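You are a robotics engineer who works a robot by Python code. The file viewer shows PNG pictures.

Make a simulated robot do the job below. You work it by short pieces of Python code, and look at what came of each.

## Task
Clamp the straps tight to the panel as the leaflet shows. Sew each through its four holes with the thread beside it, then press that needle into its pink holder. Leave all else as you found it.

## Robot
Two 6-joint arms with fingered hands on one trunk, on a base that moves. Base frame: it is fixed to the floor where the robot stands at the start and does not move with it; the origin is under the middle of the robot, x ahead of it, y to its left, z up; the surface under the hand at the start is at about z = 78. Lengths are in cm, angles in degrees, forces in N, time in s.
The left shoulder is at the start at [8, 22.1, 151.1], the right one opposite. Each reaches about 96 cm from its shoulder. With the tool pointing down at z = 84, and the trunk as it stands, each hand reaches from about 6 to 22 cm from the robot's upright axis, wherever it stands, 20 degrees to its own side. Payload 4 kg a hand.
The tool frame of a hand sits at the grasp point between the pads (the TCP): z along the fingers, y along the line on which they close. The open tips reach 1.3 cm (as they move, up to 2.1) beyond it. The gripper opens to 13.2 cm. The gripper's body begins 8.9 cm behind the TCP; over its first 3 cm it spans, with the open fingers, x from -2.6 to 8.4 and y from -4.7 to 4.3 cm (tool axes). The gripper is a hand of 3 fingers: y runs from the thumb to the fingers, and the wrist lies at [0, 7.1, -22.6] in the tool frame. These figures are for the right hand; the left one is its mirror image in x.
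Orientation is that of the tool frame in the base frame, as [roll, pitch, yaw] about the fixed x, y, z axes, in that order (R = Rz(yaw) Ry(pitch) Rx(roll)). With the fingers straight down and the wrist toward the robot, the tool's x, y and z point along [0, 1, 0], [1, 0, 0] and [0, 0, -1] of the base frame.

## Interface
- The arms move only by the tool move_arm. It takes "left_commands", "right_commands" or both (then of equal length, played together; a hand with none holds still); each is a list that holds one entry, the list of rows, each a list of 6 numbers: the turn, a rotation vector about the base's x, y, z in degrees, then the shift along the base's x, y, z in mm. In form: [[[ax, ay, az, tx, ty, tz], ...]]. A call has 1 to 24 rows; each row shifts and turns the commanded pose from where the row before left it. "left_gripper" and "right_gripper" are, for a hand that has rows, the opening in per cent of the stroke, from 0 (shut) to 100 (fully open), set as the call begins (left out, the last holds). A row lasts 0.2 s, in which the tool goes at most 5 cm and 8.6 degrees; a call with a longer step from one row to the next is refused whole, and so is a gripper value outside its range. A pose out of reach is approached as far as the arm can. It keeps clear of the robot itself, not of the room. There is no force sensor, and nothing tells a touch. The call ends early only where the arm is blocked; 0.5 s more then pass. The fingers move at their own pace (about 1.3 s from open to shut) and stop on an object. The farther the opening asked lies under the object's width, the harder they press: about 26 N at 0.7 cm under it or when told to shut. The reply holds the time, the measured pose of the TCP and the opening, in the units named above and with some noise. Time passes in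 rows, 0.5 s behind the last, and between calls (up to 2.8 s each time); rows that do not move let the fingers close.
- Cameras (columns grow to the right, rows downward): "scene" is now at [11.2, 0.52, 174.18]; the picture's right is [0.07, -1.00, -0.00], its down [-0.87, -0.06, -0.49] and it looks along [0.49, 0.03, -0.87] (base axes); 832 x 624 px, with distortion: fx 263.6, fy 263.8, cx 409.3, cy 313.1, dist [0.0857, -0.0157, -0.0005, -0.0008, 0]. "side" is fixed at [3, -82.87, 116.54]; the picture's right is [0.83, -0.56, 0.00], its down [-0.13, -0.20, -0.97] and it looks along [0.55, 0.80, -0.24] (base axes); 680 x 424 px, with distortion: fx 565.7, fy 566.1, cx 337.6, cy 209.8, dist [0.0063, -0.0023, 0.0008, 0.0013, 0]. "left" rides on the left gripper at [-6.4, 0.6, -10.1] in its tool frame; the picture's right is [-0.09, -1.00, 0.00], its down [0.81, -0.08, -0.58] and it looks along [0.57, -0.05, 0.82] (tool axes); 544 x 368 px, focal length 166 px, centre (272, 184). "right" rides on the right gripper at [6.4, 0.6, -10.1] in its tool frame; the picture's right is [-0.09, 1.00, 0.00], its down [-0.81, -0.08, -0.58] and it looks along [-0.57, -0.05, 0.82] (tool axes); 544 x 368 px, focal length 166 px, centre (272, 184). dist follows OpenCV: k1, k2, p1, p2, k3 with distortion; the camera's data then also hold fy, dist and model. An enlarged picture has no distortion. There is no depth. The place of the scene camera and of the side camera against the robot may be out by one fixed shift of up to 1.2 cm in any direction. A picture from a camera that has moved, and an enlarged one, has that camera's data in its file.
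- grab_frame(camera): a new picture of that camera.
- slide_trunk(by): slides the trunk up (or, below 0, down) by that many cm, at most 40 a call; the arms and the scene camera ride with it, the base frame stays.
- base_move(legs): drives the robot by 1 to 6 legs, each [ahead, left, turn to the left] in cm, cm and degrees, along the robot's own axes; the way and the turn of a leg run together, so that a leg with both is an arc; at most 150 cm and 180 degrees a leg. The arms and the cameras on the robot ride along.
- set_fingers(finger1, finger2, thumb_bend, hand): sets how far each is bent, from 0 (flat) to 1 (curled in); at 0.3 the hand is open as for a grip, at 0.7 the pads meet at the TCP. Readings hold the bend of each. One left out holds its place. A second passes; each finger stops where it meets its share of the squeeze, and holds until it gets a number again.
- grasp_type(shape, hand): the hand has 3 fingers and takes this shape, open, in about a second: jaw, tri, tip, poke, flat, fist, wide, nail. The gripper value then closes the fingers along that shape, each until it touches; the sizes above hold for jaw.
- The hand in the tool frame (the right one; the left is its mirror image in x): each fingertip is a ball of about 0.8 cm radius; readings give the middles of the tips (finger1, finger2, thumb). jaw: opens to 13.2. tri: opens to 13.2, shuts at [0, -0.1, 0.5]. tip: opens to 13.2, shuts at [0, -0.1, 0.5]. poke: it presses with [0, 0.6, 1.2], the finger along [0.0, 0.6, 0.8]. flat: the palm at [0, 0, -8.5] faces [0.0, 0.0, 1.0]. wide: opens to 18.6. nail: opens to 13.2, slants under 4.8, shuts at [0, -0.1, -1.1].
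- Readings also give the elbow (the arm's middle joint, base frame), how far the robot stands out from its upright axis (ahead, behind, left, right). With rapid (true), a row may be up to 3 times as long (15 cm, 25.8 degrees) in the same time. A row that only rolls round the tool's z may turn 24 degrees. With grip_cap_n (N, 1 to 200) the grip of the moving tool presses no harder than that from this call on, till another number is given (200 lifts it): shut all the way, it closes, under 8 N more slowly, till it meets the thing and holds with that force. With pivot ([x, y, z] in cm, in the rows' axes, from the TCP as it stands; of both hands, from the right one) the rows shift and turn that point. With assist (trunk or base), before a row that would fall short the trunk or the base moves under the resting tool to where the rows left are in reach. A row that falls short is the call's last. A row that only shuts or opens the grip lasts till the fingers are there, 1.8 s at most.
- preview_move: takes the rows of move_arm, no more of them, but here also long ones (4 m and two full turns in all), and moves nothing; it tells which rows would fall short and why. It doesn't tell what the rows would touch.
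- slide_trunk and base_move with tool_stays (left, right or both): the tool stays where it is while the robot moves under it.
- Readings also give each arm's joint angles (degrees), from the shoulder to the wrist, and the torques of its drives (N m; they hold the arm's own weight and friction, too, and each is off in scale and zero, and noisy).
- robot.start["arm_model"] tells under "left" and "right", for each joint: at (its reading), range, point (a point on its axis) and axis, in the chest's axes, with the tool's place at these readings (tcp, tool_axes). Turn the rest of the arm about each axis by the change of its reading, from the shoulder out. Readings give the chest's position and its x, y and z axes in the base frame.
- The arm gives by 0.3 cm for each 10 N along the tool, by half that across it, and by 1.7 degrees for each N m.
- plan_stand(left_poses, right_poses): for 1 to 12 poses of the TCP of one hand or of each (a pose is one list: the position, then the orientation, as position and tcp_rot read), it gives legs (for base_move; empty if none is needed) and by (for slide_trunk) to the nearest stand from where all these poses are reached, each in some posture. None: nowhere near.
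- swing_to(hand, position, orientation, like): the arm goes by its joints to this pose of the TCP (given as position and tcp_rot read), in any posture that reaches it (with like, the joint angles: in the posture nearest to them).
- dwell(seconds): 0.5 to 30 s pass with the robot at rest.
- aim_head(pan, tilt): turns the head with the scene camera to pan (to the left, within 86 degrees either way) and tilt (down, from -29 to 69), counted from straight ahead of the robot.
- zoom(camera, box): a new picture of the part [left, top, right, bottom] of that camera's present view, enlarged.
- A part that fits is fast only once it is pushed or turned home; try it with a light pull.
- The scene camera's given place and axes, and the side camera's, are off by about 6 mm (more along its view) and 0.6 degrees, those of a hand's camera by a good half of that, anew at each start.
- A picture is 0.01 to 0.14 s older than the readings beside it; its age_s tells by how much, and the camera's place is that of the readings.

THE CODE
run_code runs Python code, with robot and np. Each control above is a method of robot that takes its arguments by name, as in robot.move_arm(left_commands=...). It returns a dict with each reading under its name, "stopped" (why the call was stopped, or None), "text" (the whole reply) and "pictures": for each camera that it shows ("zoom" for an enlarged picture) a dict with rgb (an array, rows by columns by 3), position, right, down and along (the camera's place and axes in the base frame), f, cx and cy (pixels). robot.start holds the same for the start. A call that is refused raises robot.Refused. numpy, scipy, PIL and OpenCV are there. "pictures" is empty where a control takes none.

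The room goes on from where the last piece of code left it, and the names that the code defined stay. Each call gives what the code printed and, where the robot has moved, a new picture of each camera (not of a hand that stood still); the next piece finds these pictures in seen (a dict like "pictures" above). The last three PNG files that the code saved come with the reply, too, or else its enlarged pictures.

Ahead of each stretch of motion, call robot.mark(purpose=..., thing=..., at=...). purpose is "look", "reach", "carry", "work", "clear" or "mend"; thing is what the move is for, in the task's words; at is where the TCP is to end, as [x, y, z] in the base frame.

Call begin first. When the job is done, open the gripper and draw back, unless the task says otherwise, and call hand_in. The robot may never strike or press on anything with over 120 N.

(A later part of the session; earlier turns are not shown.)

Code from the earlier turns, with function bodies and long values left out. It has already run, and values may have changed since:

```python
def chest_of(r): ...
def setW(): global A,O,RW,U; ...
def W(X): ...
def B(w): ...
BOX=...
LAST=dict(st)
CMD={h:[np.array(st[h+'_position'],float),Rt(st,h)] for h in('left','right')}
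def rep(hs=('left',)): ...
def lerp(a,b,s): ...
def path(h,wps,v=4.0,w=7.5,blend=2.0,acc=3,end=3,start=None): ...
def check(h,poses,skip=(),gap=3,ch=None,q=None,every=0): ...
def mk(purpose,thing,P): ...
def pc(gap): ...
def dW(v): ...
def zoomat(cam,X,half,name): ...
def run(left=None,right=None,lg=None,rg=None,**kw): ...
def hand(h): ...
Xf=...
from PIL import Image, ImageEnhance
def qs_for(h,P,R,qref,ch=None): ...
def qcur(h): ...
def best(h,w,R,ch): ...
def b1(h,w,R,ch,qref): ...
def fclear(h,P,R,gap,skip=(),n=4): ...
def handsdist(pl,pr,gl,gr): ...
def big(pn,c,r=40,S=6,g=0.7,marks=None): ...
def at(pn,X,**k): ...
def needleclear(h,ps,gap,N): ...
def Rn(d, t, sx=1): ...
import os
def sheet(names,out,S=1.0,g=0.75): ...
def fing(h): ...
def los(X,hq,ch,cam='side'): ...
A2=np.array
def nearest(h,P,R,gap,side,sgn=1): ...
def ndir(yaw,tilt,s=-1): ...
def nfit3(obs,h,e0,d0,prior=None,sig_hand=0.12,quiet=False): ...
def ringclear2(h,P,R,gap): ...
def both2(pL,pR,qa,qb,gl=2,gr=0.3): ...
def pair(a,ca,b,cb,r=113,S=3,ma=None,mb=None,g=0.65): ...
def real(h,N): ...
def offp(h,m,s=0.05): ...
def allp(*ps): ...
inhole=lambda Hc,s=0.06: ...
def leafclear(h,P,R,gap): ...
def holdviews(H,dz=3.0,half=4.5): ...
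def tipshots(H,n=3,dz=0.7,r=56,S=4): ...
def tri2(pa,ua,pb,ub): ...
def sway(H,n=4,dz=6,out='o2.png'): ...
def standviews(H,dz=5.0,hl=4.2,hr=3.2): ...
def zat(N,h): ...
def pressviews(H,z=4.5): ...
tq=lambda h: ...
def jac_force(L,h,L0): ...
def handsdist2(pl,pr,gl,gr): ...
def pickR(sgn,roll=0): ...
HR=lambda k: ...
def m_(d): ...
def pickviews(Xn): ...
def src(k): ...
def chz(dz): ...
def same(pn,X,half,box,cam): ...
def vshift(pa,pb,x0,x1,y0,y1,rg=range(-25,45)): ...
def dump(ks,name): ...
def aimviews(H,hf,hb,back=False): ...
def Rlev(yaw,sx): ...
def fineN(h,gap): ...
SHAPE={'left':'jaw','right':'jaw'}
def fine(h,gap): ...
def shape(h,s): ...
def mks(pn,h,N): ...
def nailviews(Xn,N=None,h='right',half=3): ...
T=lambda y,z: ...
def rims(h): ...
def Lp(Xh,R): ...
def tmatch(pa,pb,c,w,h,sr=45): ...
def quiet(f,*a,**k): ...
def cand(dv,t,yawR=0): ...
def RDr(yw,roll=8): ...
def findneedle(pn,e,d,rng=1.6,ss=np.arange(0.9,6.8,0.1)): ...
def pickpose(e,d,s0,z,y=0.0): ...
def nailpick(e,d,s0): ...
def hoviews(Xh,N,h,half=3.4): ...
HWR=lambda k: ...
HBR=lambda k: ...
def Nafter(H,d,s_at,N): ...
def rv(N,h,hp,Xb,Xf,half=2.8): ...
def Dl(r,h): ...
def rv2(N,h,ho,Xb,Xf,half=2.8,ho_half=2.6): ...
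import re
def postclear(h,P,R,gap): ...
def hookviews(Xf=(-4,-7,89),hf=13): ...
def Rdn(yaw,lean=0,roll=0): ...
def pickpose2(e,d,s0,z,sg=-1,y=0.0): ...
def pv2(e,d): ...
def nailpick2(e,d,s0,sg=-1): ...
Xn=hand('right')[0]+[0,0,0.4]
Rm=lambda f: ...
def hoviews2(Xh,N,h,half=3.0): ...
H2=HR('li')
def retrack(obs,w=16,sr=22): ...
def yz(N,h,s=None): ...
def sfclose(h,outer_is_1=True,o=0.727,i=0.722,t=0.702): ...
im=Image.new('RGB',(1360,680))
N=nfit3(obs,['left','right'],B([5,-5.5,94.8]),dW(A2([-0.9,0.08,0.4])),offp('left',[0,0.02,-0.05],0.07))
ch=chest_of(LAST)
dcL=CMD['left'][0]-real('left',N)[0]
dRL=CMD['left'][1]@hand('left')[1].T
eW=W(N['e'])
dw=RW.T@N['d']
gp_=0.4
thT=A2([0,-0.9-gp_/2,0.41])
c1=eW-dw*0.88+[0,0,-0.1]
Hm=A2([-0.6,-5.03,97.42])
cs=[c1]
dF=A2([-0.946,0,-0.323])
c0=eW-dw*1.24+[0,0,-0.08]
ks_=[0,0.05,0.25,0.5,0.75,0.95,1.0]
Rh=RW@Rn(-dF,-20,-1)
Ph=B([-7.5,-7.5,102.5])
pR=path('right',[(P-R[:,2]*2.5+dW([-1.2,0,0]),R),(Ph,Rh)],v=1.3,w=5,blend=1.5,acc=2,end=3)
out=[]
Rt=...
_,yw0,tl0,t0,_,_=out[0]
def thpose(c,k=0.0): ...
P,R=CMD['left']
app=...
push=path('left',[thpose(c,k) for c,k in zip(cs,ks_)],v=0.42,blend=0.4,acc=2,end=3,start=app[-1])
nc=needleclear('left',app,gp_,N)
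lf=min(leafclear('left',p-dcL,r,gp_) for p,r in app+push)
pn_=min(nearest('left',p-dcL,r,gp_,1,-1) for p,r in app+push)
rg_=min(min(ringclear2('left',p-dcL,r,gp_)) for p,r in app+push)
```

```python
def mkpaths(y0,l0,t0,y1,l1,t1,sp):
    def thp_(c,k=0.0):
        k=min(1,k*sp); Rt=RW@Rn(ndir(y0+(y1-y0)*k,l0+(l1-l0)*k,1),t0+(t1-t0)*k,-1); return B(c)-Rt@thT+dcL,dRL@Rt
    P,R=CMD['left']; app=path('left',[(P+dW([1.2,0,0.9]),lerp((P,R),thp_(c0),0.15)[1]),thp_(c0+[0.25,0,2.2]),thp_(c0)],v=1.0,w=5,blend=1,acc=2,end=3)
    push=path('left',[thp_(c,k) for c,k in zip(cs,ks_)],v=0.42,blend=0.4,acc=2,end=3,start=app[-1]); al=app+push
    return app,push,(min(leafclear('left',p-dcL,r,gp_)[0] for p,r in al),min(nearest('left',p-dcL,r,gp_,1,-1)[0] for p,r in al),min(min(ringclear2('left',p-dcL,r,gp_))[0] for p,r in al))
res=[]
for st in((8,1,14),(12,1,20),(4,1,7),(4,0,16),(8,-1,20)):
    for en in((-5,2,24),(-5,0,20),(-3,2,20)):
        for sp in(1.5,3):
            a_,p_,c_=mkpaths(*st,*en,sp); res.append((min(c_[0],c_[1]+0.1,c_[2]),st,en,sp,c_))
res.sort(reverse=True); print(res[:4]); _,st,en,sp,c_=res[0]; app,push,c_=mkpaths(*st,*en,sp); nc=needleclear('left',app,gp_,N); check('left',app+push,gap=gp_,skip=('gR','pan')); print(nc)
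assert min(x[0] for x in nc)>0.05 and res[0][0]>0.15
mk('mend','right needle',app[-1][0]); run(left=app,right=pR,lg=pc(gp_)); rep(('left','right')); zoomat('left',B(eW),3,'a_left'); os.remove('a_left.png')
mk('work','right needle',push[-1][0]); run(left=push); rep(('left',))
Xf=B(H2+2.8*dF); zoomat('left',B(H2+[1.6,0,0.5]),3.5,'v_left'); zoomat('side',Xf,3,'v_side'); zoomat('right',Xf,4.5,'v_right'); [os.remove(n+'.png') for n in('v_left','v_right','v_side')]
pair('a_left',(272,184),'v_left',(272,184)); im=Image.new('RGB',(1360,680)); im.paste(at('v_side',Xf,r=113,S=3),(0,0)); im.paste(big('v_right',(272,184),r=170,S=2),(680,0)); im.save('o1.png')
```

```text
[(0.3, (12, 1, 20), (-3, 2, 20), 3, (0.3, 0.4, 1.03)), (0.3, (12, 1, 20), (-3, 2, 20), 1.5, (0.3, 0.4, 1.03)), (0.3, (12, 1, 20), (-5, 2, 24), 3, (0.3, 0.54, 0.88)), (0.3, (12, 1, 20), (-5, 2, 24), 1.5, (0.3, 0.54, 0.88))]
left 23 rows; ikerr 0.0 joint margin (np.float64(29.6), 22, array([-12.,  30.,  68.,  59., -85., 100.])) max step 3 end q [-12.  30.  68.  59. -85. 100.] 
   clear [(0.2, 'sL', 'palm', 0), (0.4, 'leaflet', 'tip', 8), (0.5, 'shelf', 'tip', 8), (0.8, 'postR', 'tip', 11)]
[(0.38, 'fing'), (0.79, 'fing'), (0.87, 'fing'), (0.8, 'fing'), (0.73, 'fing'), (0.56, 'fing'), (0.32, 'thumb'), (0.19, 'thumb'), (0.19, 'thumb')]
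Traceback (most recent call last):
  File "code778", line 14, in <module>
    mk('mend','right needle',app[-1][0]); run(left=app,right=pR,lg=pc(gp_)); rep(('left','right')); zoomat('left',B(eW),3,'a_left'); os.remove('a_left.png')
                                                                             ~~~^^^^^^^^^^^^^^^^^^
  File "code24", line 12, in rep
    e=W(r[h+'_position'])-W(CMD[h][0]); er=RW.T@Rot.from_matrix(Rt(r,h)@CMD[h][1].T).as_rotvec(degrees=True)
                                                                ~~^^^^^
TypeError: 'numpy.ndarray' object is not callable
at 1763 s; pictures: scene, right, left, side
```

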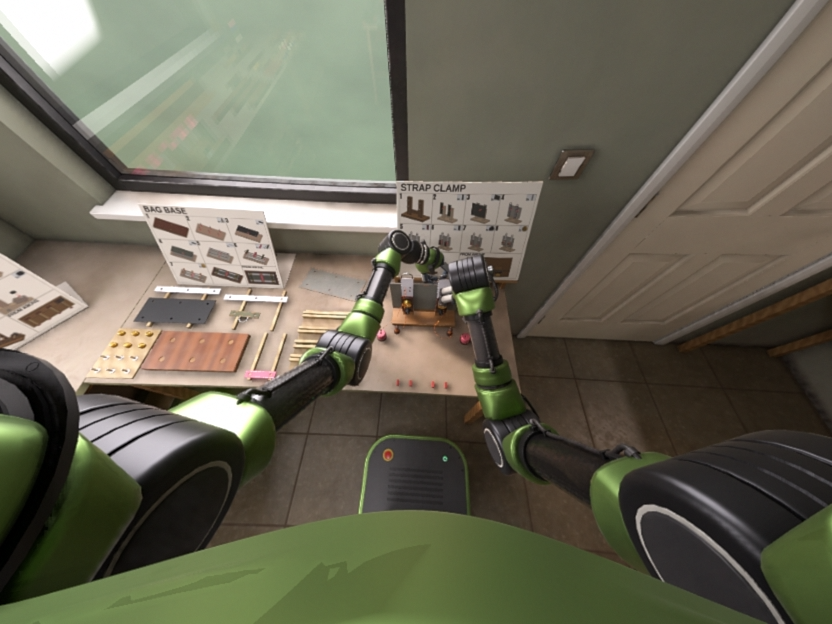

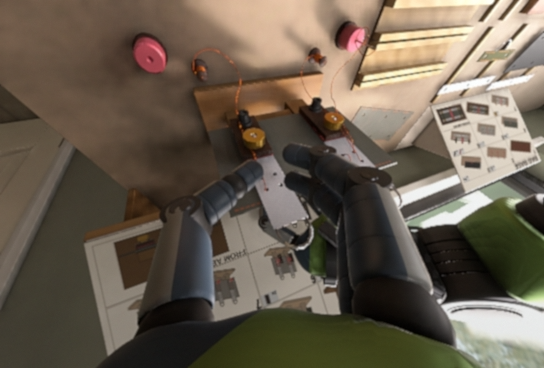

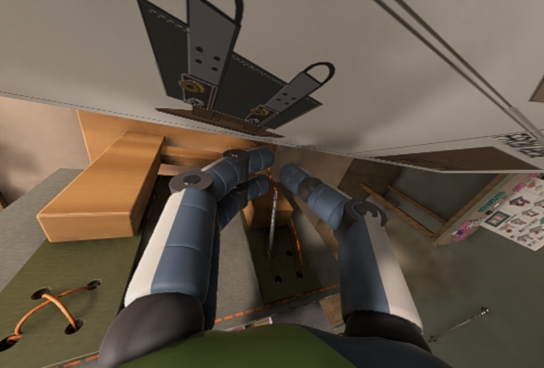

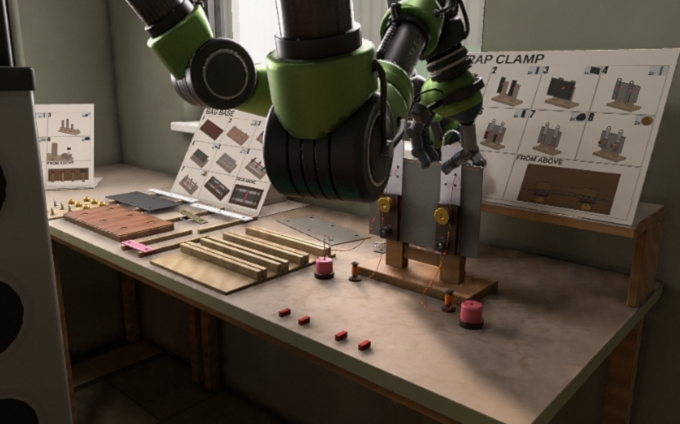

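```python
for k in range(0,60):
    try: s=src(k)
    except Exception: continue
    m=re.search(r'^(def Rt\(.*?(?:\n[ ]+.*)*|Rt=lambda.*)$',s,re.M)
    if m: print(k,m.group(1)); exec(m.group(1)); break
rep(('left','right')); fing('left')
zoomat('left',B(eW+dw*1.2),3.4,'a_left'); zoomat('scene',B(eW+[0.6,0,0]),2,'a_scene'); zoomat('side',B(H2+[-0.9,0,0]),2,'a_side'); [os.remove(n+'.png') for n in('a_left','a_scene','a_side')]
N0=dict(N); N0['off']={'left':np.zeros(3),'right':np.zeros(3)}
im=Image.new('RGB',(1360,680)); im.paste(big('a_left',(272,184),r=170,S=2,g=0.7,marks=mks('a_left','left',N0)+[np.array([B(c) for c in cs])]),(0,0)); im.paste(at('a_scene',B(eW+[0.6,0,0]),r=68,S=5,g=0.7,marks=mks('a_scene','left',N0)),(680,0)); im.save('o2.png'); at('a_side',B(H2+[-0.9,0,0]),r=56,S=6).save('o1.png')
P,R=hand('left'); f=A2(LAST['left_fingertips']); print('thumb W',W(P+R@f[2]),'planned',c0)
```

```text
8 def Rt(r,h): return Rot.from_euler('xyz',r[h+'_tcp_rot'],degrees=True).as_matrix()
left t 1762.7 W [ 5.65 -4.74 94.96] meas-cmd [ 0.05 -0.29 -0.05] [-0.1 -0.1 -0.2] gap 0.39 q [-13.  31.  63.  56. -70. 106.]
right t 1762.7 W [ -7.47  -7.3  102.27] meas-cmd [ 0.03  0.2  -0.23] [ 0.3 -0.1  0. ] gap 1.54 q [ -19.    8.  115.  -26. -110.  -79.]
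left t 1762.7 [[-1.23, 1.01, 0.44], [1.21, 0.97, 0.59], [0.02, -1.08, 0.47]] D 2.07
thumb W [ 5.9  -5.8  94.93] planned [ 6.04 -5.71 95.12]
at 1767 s; pictures: o2.png, o1.png
```

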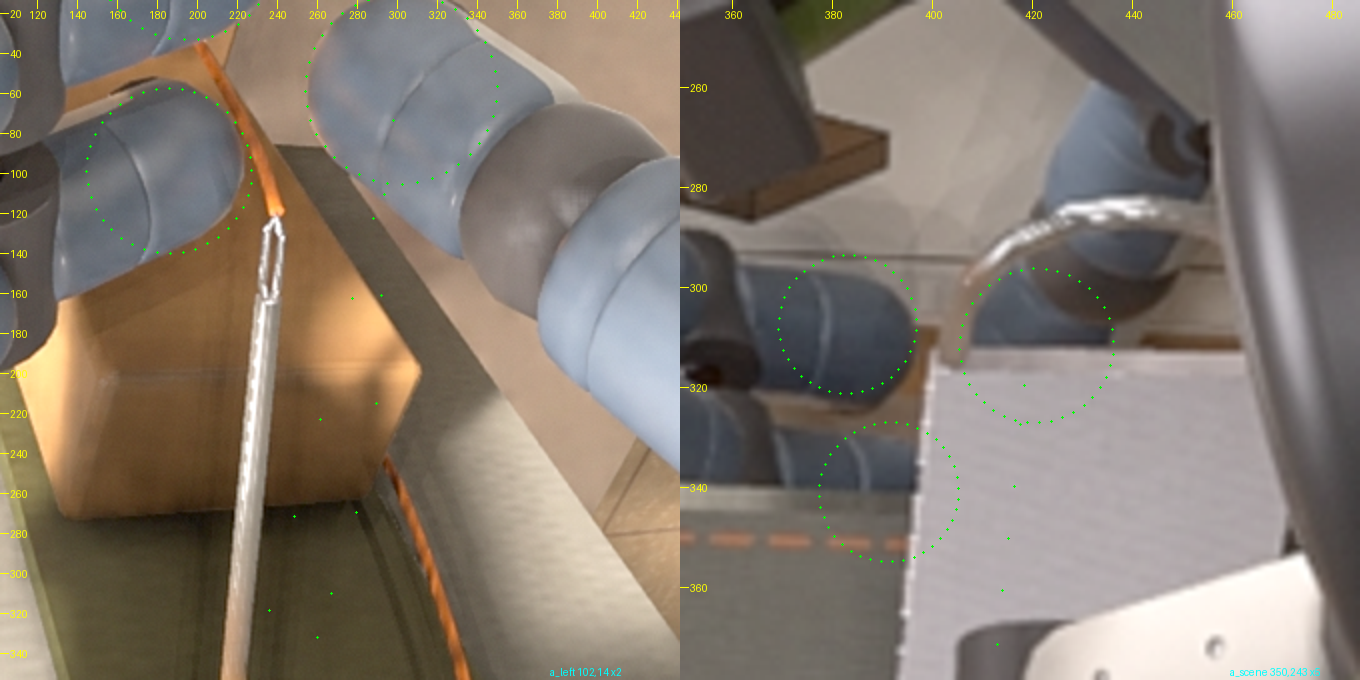

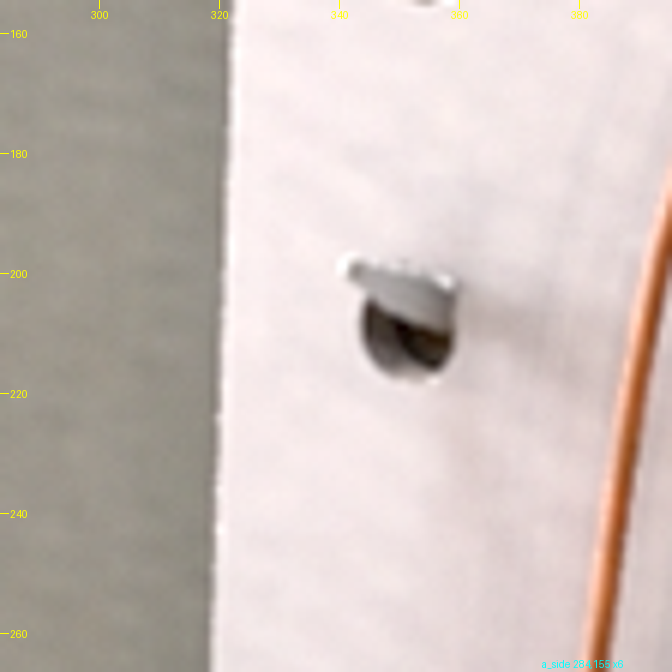

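```python
obs=[('a_left','eye',(239.5,121),1.5),('a_left','sh',(236.5,163),1.5),('a_left','on',(229,250)),('a_left','on',(219,340)),('a_left',A2([2.0,-8,94.4]),(311,198),3),('a_left',A2([-0.2,-4,94.4]),(134,272),3),('a_side','tip',(341,199.5),0.7),('a_side','on',(357,205.3),0.8),('a_side',HWR('li'),(351.5,209.2),0.7)]
Nw=N; N=nfit3(obs,['left'],B([5.1,-4.9,95.5]),dW(A2([-0.945,0,0.32])),allp(offp('left',[-0.03,0.1,-0.04],0.08),inhole(H2,0.06),lambda e,d,x:[(np.degrees(np.arcsin(d[2]))-19.2)/0.8]))
dw=RW.T@N['d']; eW=W(N['e'])-0.12*dw; sh0=(H2[0]-eW[0])/dw[0]; print('eye',eW,'s at hole',sh0); dcL=CMD['left'][0]-real('left',N)[0]; dRL=CMD['left'][1]@hand('left')[1].T
c0=eW-dw*1.12+[0,0,-0.03]; c1=eW-dw*0.88+[0,0,-0.03]; cs=[c1]; ks_=[0]
for sh,el,k2 in((5.4,-15,0.05),(4.6,-8,0.25),(3.8,-1,0.5),(3.0,5,0.8),(2.3,9,1),(1.8,11,1)):
    k=(sh0-sh)/(sh0-1.8); dd=ndir(np.degrees(np.arctan2(-dw[1],-dw[0]))*(1-k),el,1); cs.append(H2+dd*sh+(c1-eW)*(1-k)+dd*0.88*k+[0,-0.12*k2,0]); ks_.append(k2)
def thp_(c,k=0.0):
    Rq=RW@Rn(ndir(12-15*k,1+k,1),11+9*min(1,2*k),-1); return B(c)-Rq@thT+dcL,dRL@Rq
P,R=CMD['left']; thW=W(P-dcL+R@thT); app=path('left',[thp_([c0[0]+0.05,0.6*thW[1]+0.4*c0[1],c0[2]+0.1]),thp_(c0)],v=0.4,w=4,blend=0.2,acc=2,end=2)
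push=path('left',[thp_(c,k) for c,k in zip(cs,ks_)],v=0.42,blend=0.4,acc=2,end=3,start=app[-1]); al=app+push
c_=(min(leafclear('left',p-dcL,r,gp_)[0] for p,r in al),min(nearest('left',p-dcL,r,gp_,1,-1)[0] for p,r in al),min(min(ringclear2('left',p-dcL,r,gp_))[0] for p,r in al)); print(c_,c0,thW,len(al))
assert c_[0]>=0.1 and c_[1]>0.1 and c_[2]>0.1
mk('work','right needle',push[-1][0]); run(left=app); zoomat('left',B(eW),3,'a_left'); os.remove('a_left.png'); run(left=push); rep(('left',))
Xf=B(H2+2.8*dF); zoomat('left',B(H2+[1.6,0,0.5]),3.5,'v_left'); zoomat('side',Xf,3,'v_side'); zoomat('right',Xf,4.5,'v_right'); [os.remove(n+'.png') for n in('v_left','v_right','v_side')]
pair('a_left',(272,184),'v_left',(272,184)); im=Image.new('RGB',(1360,680)); im.paste(at('v_side',Xf,r=113,S=3),(0,0)); im.paste(big('v_right',(272,184),r=170,S=2),(680,0)); im.save('o1.png')
```

```text
eye [ 4.9  -4.56 95.61] tip [-1.9  -5.15 97.89] dir [-0.945, -0.082, 0.317] 
  offs L [0.03 0.03 0.  ] R [0. 0. 0.] side [-0.02  0.03  0.01] scene [0. 0. 0.] 
  res [ 0.4  0.  -0.2 -0.4 -0.9  0.8  1.5 -0.3 -0.7  1.  -0.5 -0.4  0.4  0.4  0.   0.7 -0.9  0.5 -1.5  0.3 -0.9]
   left tool: s at thumb -0.80 (from tip 8.00) y,z there [-0.   -0.37] dir [0.934, -0.006, -0.357] sd [0.08 0.02 0.1 ]
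eye [ 5.01 -4.55 95.57] s at hole 5.942861974717995
(0.3, 0.35, 0.75) [ 6.07 -4.46 95.19] [ 5.94 -5.77 94.99] 19
left t 1774.9 W [ 1.98 -3.88 98.08] meas-cmd [-0.01 -0.15  0.11] [-0.   0.   0.1] gap 0.39 q [-12.  30.  70.  58. -85. 101.]
at 1776 s; pictures: scene, left, side, o2.png, o1.png
```

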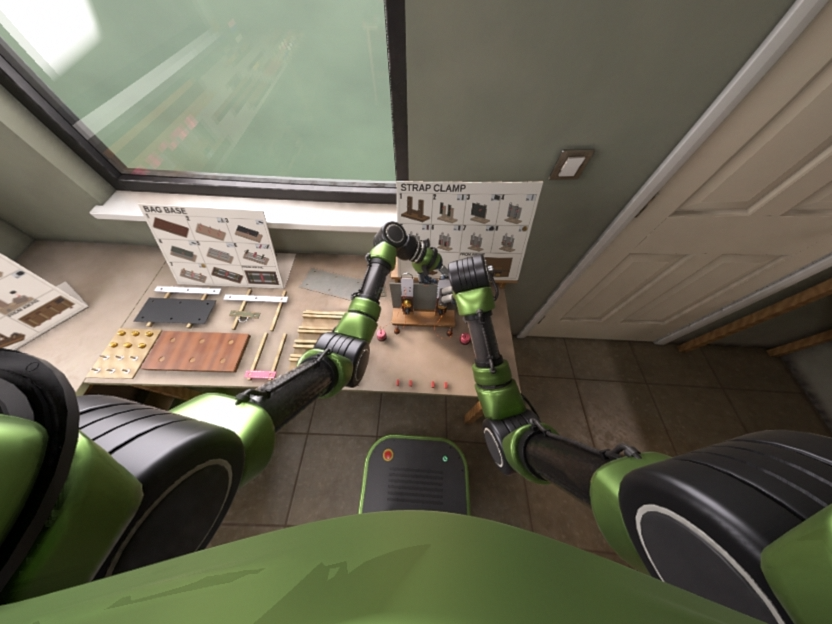

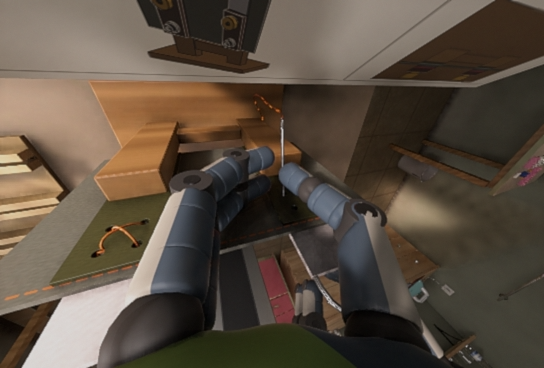

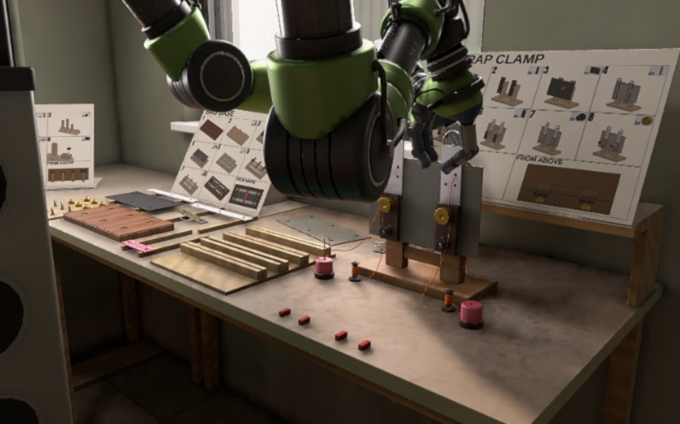

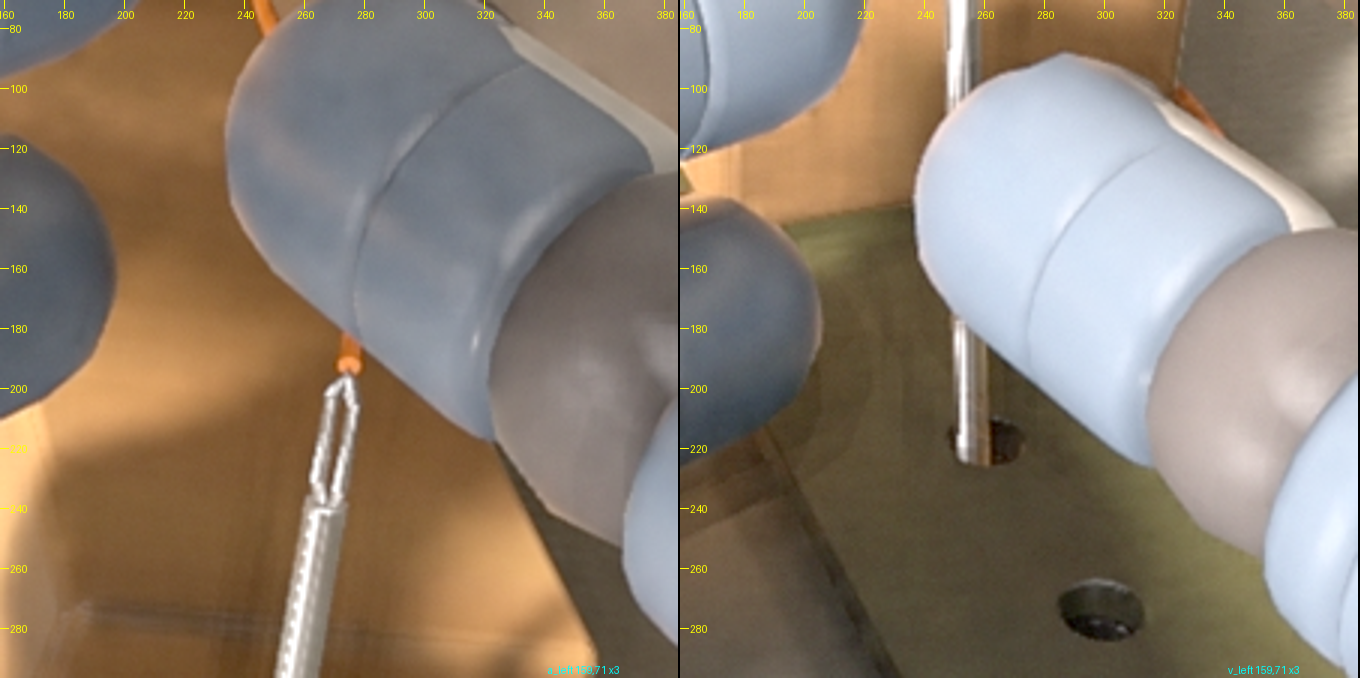

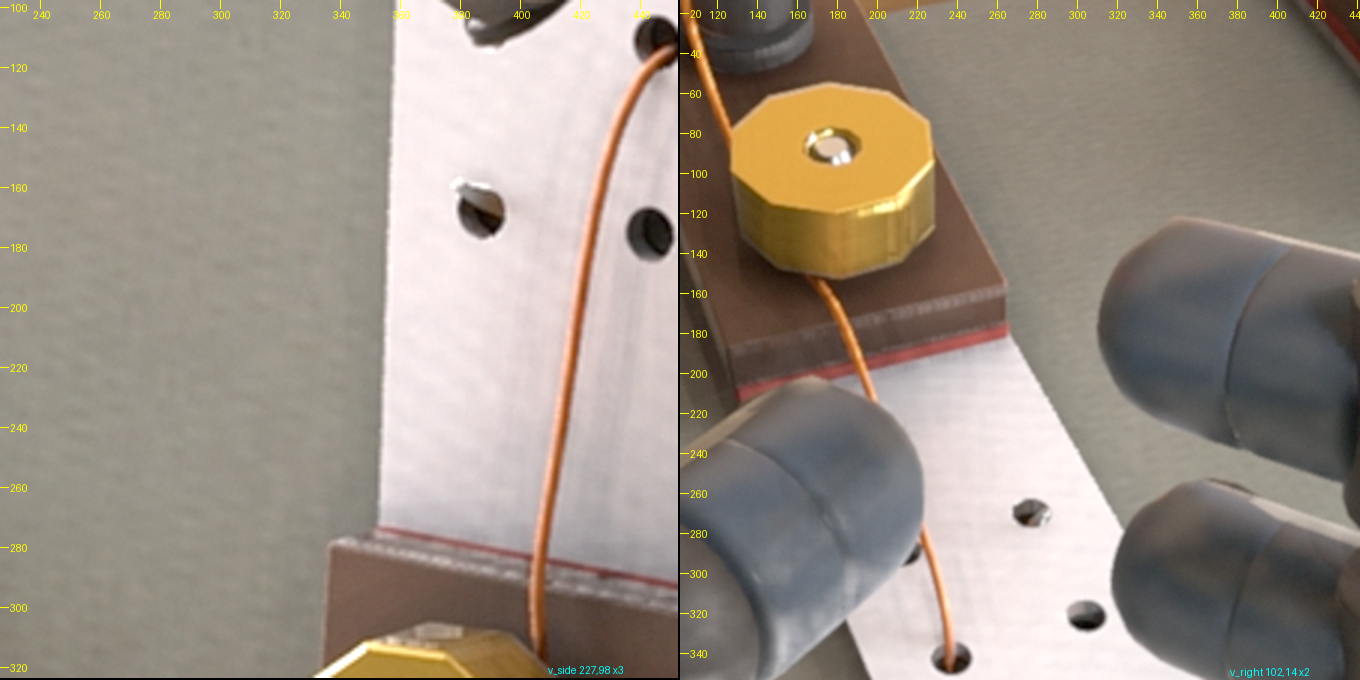

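```python
obs=[('v_left','on',(253.3,84.3)),('v_left','on',(256.3,217.7)),('v_left',HBR('li'),(261.3,218.3),1.5),('v_left',HBR('ui'),(299.3,274),1.5),('v_side','tip',(379.7,159.7),0.7),('v_side',HWR('li'),(387.3,168.7),0.7),('v_side',HWR('lo'),(443.5,176),0.7)]
N=nfit3(obs,['left'],B([5.4,-4.7,95.3]),dW(A2([-0.93,0,0.36])),allp(offp('left',[0,0.05,0],0.08),inhole(H2,0.07),lambda e,d,x:[(np.degrees(np.arcsin(d[2]))-21)/1.0]))
dw=RW.T@N['d']; eW=W(N['e'])-0.2*dw; sh0=(H2[0]-eW[0])/dw[0]; dcL=CMD['left'][0]-real('left',N)[0]; dRL=CMD['left'][1]@hand('left')[1].T; print(eW,sh0)
sc=1.45; X0=eW+sc*dw; yw=np.degrees(np.arctan2(-dw[1],-dw[0]))
def cr(X,yaw,tilt,t,z):
    Rq=RW@Rn(ndir(yaw,tilt,1),t,-1); return B(X)-Rq@[0,-0.05,z]+dcL,dRL@Rq
best_=[]
for tl in(-3,-6,-9):
    for t in(14,20):
        g=cr(X0,yw,tl,t,-0.8); best_.append((min(leafclear('left',g[0]-dcL,g[1],1.9)[0],min(ringclear2('left',g[0]-dcL,g[1],1.9))[0],postclear('left',g[0]-dcL,g[1],1.9)[0]+0.1,postclear('left',g[0]-dcL,g[1],0)[0]+0.1),tl,t))
print(best_); _,tl,t=max(best_); g=cr(X0,yw,tl,t,-0.8); P,R=CMD['left']
app=path('left',[cr(X0+[-0.3,0,0],yw,(tl+2)/2,t,2.4),g],v=1.0,w=4,blend=0.8,acc=2,end=3)
L0=sh0-sc; wp=[cr(H2+ndir(yw*(1-k)-3*k,el,1)*L,yw*(1-k)-3*k,tl_,t,0.03) for k,el,L,tl_ in((0.1,-15,L0-0.05,tl),(0.4,-5,L0-0.45,-3),(0.7,3,L0-1.3,2),(1,8,2.55,5))]
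feed=path('left',wp,v=0.45,w=2.5,blend=0.4,acc=2,end=3,start=g); al=app+feed
c_=(min(leafclear('left',p-dcL,r,1.0)[0] for p,r in al),min(nearest('left',p-dcL,r,0,1,-1)[0] for p,r in feed),min(min(ringclear2('left',p-dcL,r,1.0))[0] for p,r in al),min(postclear('left',p-dcL,r,0)[0] for p,r in feed)); print(c_,len(app),len(feed),needleclear('left',app,1.9,N))
assert min(c_)>0.0
mk('mend','right needle',g[0]); run(left=app,lg=pc(1.9)); zoomat('left',B(X0),3.5,'a_left'); os.remove('a_left.png')
mk('work','right needle',feed[-1][0]); run(left=[g]*3+feed,lg=0.3); rep(('left',)); fing('left')
Xf=B(H2+1.8*dF); zoomat('left',B(H2+[2.2,0,0.4]),3.5,'v_left'); zoomat('side',Xf,3,'v_side'); zoomat('right',Xf,4.5,'v_right'); [os.remove(n+'.png') for n in('v_left','v_right','v_side')]
pair('a_left',(272,184),'v_left',(272,184)); im=Image.new('RGB',(1360,680)); im.paste(at('v_side',Xf,r=113,S=3),(0,0)); im.paste(big('v_right',(272,184),r=170,S=2),(680,0)); im.save('o1.png')
```

```text
eye [ 5.49 -5.18 95.11] tip [-1.22 -4.85 97.71] dir [-0.931, 0.047, 0.361] 
  offs L [-0.    0.09 -0.03] R [-0. -0. -0.] side [-0.01  0.03  0.02] scene [0. 0. 0.] 
  res [-0.1  0.5 -0.  -0.3 -1.   0.3 -0.1  0.3  0.1 -0.2 -0.2 -0.3 -0.   0.5 -0.4  1.   0.5  0.2]
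   left tool: s at thumb 3.69 (from tip 3.51) y,z there [-0.61  1.89] dir [0.92, -0.131, -0.37] sd [0.09 0.02 0.08]
[ 5.68 -5.19 95.04] 6.738659246764392
[(0.38, -3, 14), (0.37, -3, 20), (0.2, -6, 14), (-0.0, -6, 20), (-0.5, -9, 14), (-0.7, -9, 20)]
(0.9, 0.03, 0.2, 0.31) 7 13 [(0.91, 'thumb'), (1.2, 'thumb'), (1.16, 'fing'), (0.82, 'thumb'), (0.72, 'fing'), (0.83, 'fing'), (0.96, 'fing')]
left t 1782.2 W [ 1.98 -5.14 97.94] meas-cmd [ 0.12 -0.18  0.18] [-0.   0.5  0.1] gap 0.0 q [-16.  29.  72.  52. -84. 103.]
left t 1782.2 [[-1.19, 0.35, 0.56], [1.15, 0.34, 0.48], [0.02, -0.58, 0.43]] D 0.92
at 1783 s; pictures: scene, left, side, o2.png, o1.png
```

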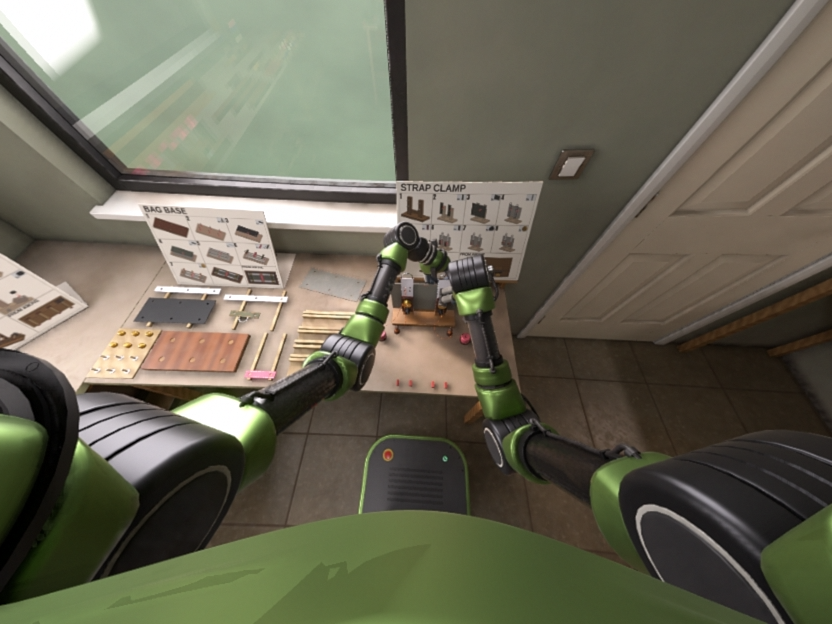

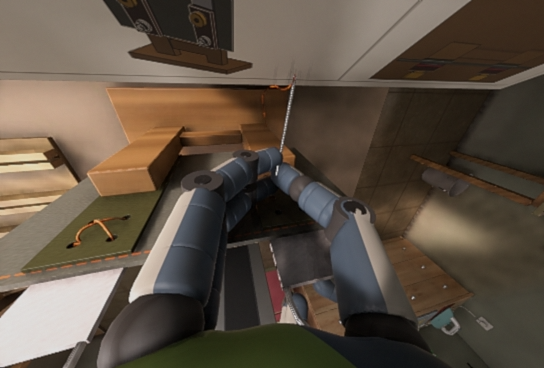

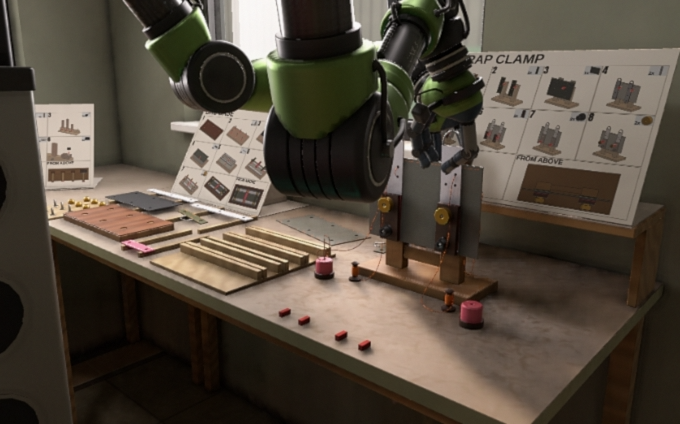

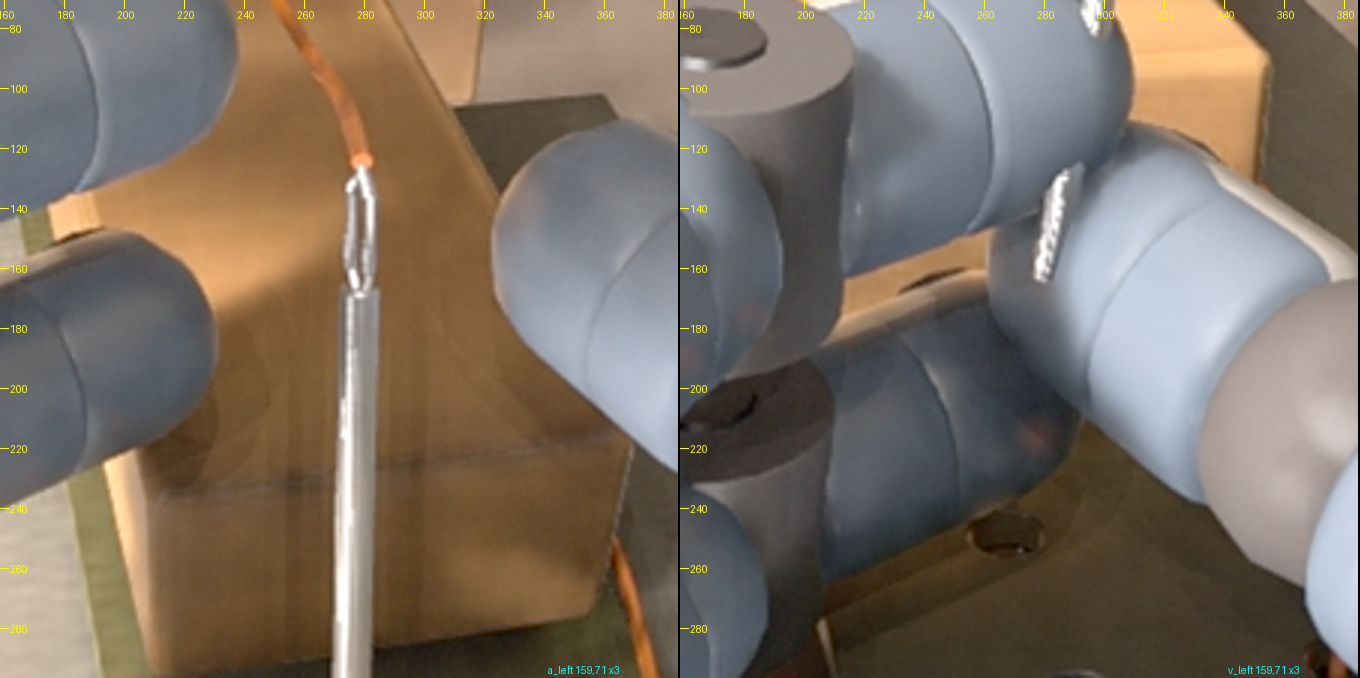

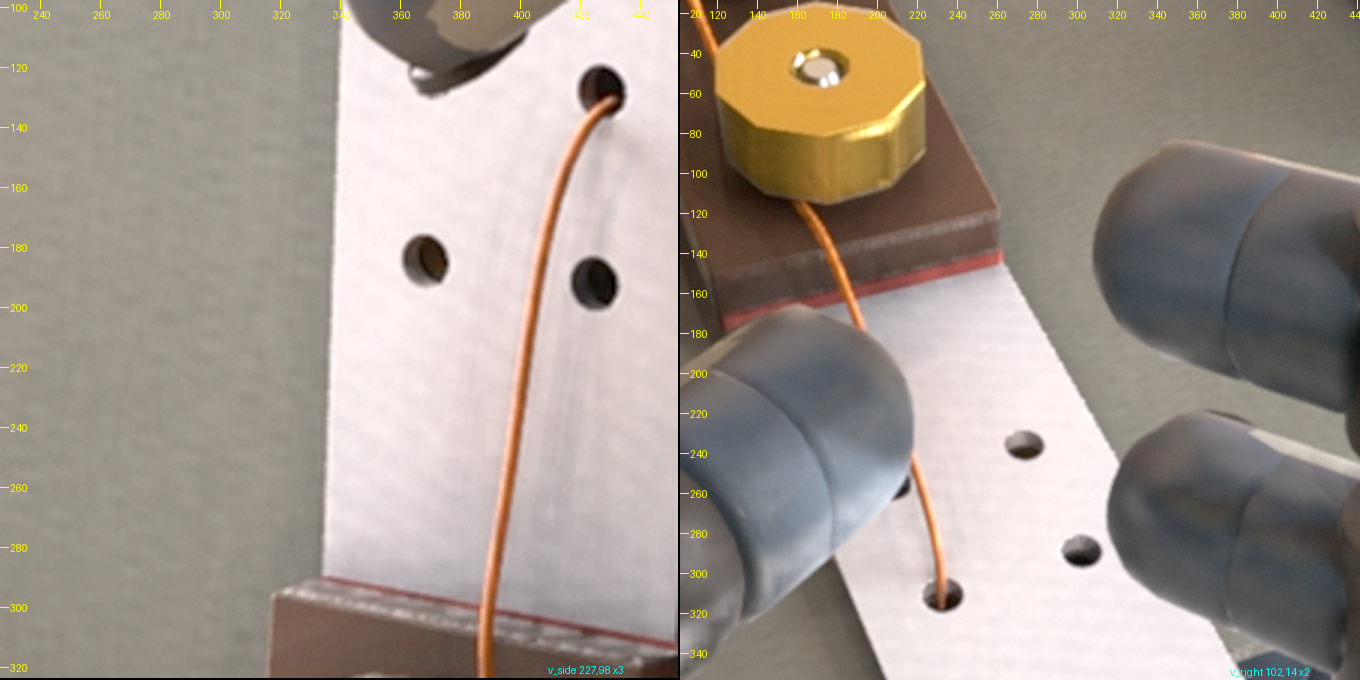

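```python
zoomat('left',hand('left')[0]+dW([3,0,0]),6,'a_left'); os.remove('a_left.png')
P,R=CMD['left']; Ra=RW@Rn(ndir(0,0,1),18,-1); Rb=RW@Rn(ndir(8,0,1),14,-1)
pL=path('left',[(P+dW([0.9,0.3,1.5]),R),(B([3.0,-1,105.5]),Ra),(B([-0.5,0,110]),Ra),(B([-10,0,107.5]),Rb),(B([-16.5,0,96]),Rb),(B([-17,0,83]),Rb),(B([-17,0,79.8]),Rb)],v=3.0,w=5,blend=3,acc=4,end=5)
check('left',pL,gap=0,skip=('gR','pan','table')); rg_=[min(ringclear2('left',p,r,0))[0] for p,r in pL]; print(len(pL),rg_,fclear('left',*pL[-1],2.0,n=2))
print('eye',[W(p+r@[-6.9,0,0.4]).round(0).tolist() for p,r in pL[::2]])
Pr_,Rr_=B([-13,-19,99]),RW@Rn(ndir(0,0,1),-22,-1); pR=path('right',[(B([-9.5,-13,103.5]),lerp(tuple(CMD['right']),(Pr_,Rr_),0.4)[1]),(Pr_,Rr_)],v=2.6,w=5,blend=2,acc=2,end=3); check('right',pR,gap=1.5); both2(pL,pR,qcur('left'),qcur('right'),0,1.5)
md=min(handsdist(pL[i],pR[min(i,len(pR)-1)],0,1.5)[0] for i in range(len(pL))); assert md>1.0 and min(rg_)>0.15
mk('mend','right needle',pL[-1][0]); run(left=pL,right=pR); rep(('left','right')); fing('left')
Xn=hand('left')[0]+dW([3,0,0]); zoomat('left',Xn,7,'v_left'); zoomat('side',B([-8,-2,88]),15,'v_side'); zoomat('right',Xn,7,'v_right'); [os.remove(n+'.png') for n in('v_left','v_right','v_side')]; sheet(['a_left','v_left','v_side','v_right'],'o1.png')
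```

```text
left 22 rows; ikerr 0.0 joint margin (np.float64(17.0), 6, array([-10.,  27.,  95.,  56., -98., 123.])) max step 8 end q [-16.  -2.  84.  54. -66.  99.] 
   clear [(0.7, 'sR', 'palm', 0), (1.0, 'sL', 'finger', 4), (2.4, 'postR', 'tip', 0), (3.1, 'gL', 'finger', 1)]
22 [0.85, 1.59, 2.0, 1.5, 1.71, 2.2, 2.64, 3.03, 5.11, 7.28, 8.06, 7.12, 6.69, 6.98, 7.39, 7.55, 7.78, 8.75, 9.77, 10.75, 11.47, 11.85] [(-0.1, 'table', 'fing'), (5.4, 'nutL', 'cam')]
eye [[9.0, -5.0, 99.0], [10.0, -4.0, 101.0], [9.0, -1.0, 106.0], [5.0, 0.0, 109.0], [-1.0, 1.0, 108.0], [-5.0, 1.0, 104.0], [-8.0, 1.0, 99.0], [-10.0, 1.0, 94.0], [-10.0, 1.0, 88.0], [-10.0, 1.0, 83.0], [-10.0, 1.0, 80.0]]
right 7 rows; ikerr 0.0 joint margin (np.float64(-3.0), 6, array([  -1.,    7.,  112.,  -21., -118.,  -99.])) max step 4 end q [  -1.    7.  112.  -21. -118.  -99.] 
   clear [(4.9, 'sR', 'tip', 0), (5.6, 'pan', 'tip', 0), (6.0, 'gR', 'tip', 0)]
arms (np.float64(5.2), 'box', 'finger') [5.2, 8.0, 10.2, 13.0, 15.6, 16.1, 14.9, 13.9, 13.3, 12.7, 11.7, 11.1, 10.8, 11.0, 11.3, 12.0, 13.1, 14.3, 15.0, 15.7, 16.1, 16.3] 
 hands [4.2, 7.1, 9.8, 12.8, 15.5, 16.6, 15.4, 14.4, 13.8, 13.0, 11.9, 11.4, 11.1, 11.3, 11.5, 12.2, 13.4, 14.0, 14.7, 15.3, 15.8, 16.1]
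Traceback (most recent call last):
  File "code782", line 8, in <module>
    mk('mend','right needle',pL[-1][0]); run(left=pL,right=pR); rep(('left','right')); fing('left')
                                         ~~~^^^^^^^^^^^^^^^^^^
  File "code60", line 11, in run
    if 'fall short' in pv['text']: raise RuntimeError('preview: '+pv['text'])
                                   ^^^^^^^^^^^^^^^^^^^^^^^^^^^^^^^^^^^^^^^^^^
RuntimeError: preview: right hand would fall short: row 3, 5 (row 3: joint 5 at its end (1 is at the shoulder); short by 0.5 cm and 1.0 degrees; the last pose is in reach with the trunk moved by 5.0 cm; with assist the robot looks for a place from which the rows are in reach)
left fingertips at the last pose, as now bent (base frame): [[55.2, -13.2, 79.2], [53.0, -14.1, 79.2], [54.4, -14.5, 79.6]]
right fingertips at the last pose, as now bent (base frame): [[61.0, -29.8, 98.8], [63.3, -29.3, 98.9], [62.9, -32.4, 97.8]]
at 1786 s; pictures: scene, side, 4172_zoom.png
```

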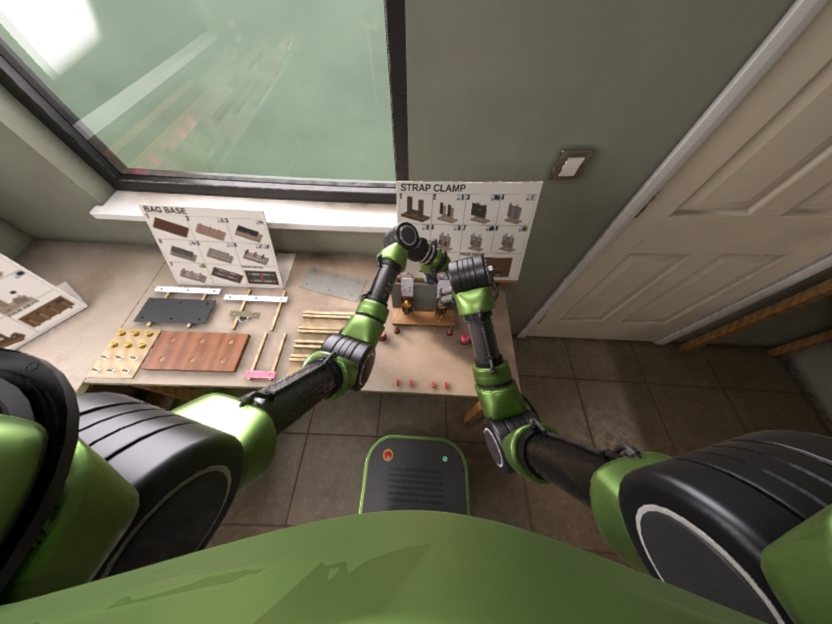

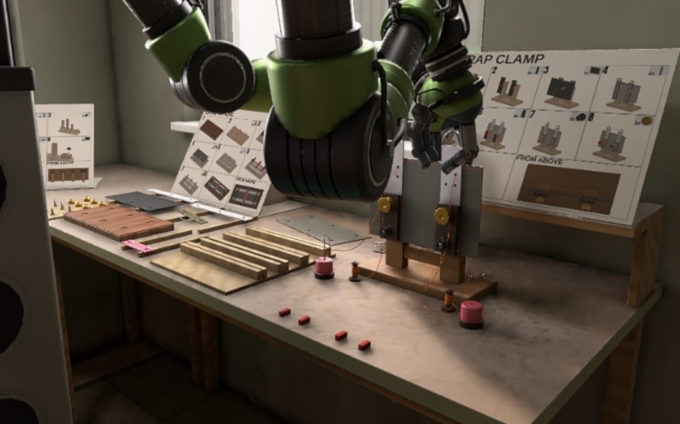

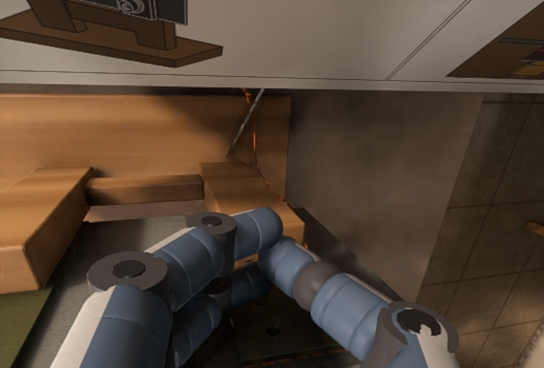

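```python
zoomat('left',B([4.5,-9,82]),10,'v_left'); zoomat('side',B([3,-10,83]),7,'v_side'); zoomat('scene',B([3,-10,82]),7,'v_scene'); zoomat('left',B([1,-7.5,95]),5,'w_left'); [os.remove(n+'.png') for n in('v_left','v_side','v_scene','w_left')]
im=Image.new('RGB',(1360,680)); im.paste(big('v_left',(272,184),r=170,S=2,g=0.6),(0,0)); im.paste(big('v_side',(340,212),r=170,S=2,g=0.6),(680,0)); im.save('o2.png')
im=Image.new('RGB',(1360,680)); im.paste(big('w_left',(272,184),r=170,S=2,g=0.6),(0,0)); im.paste(big('v_scene',(416,312),r=170,S=2,g=0.6),(680,0)); im.save('o1.png'); print(BOX)
```

```text
{'table': ((-29.5, 25), (-36, 150), (74, 78)), 'standbase': ((-4.5, 6.8), (-12.3, 12.3), (78, 79.6)), 'postL': ((-0.2, 2), (4, 8), (78, 94.4)), 'postR': ((-0.2, 2), (-8, -4), (78, 94.4)), 'shelf': ((7.2, 25), (-35, 12.6), (91.5, 93)), 'holdL': ((-11, -7.3), (13.7, 17.4), (78, 81.4)), 'holdR': ((-11, -7.3), (-17.4, -13.7), (78, 81.4)), 'spoolL': ((-7.7, -5.5), (9, 11), (78, 81.6)), 'spoolR': ((-7.7, -5.5), (-11, -9), (78, 81.6)), 'rack': ((-20.9, 0), (21, 47), (78, 80.7)), 'wall': ((25, 40), (-100, 100), (0, 250)), 'gL': ((-0.5, -0.2), (4.05, 7.95), (85.8, 100.5)), 'gR': ((-0.5, -0.2), (-7.95, -4.05), (85.8, 100.5)), 'pan': ((-0.8, -0.4), (-10.1, 10.1), (85.8, 100.95)), 'sR': ((-1.1, -0.6), (-7.9, -3.7), (85.8, 106.9)), 'sL': ((-1.1, -0.6), (3.7, 7.9), (85.8, 106.9)), 'redR': ((-2.05, -0.8), (-8.05, -4.05), (85.8, 94.3)), 'redL': ((-2.05, -0.8), (4, 8), (85.7, 94.3)), 'shelfleg': ((14.8, 25), (11.0, 12.7), (78, 92)), 'strapS': ((9, 17), (15.6, 21), (78, 78.6)), 'sill': ((21.5, 30), (10, 200), (98, 102.5))}
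at 1790 s; pictures: o2.png, o1.png
```

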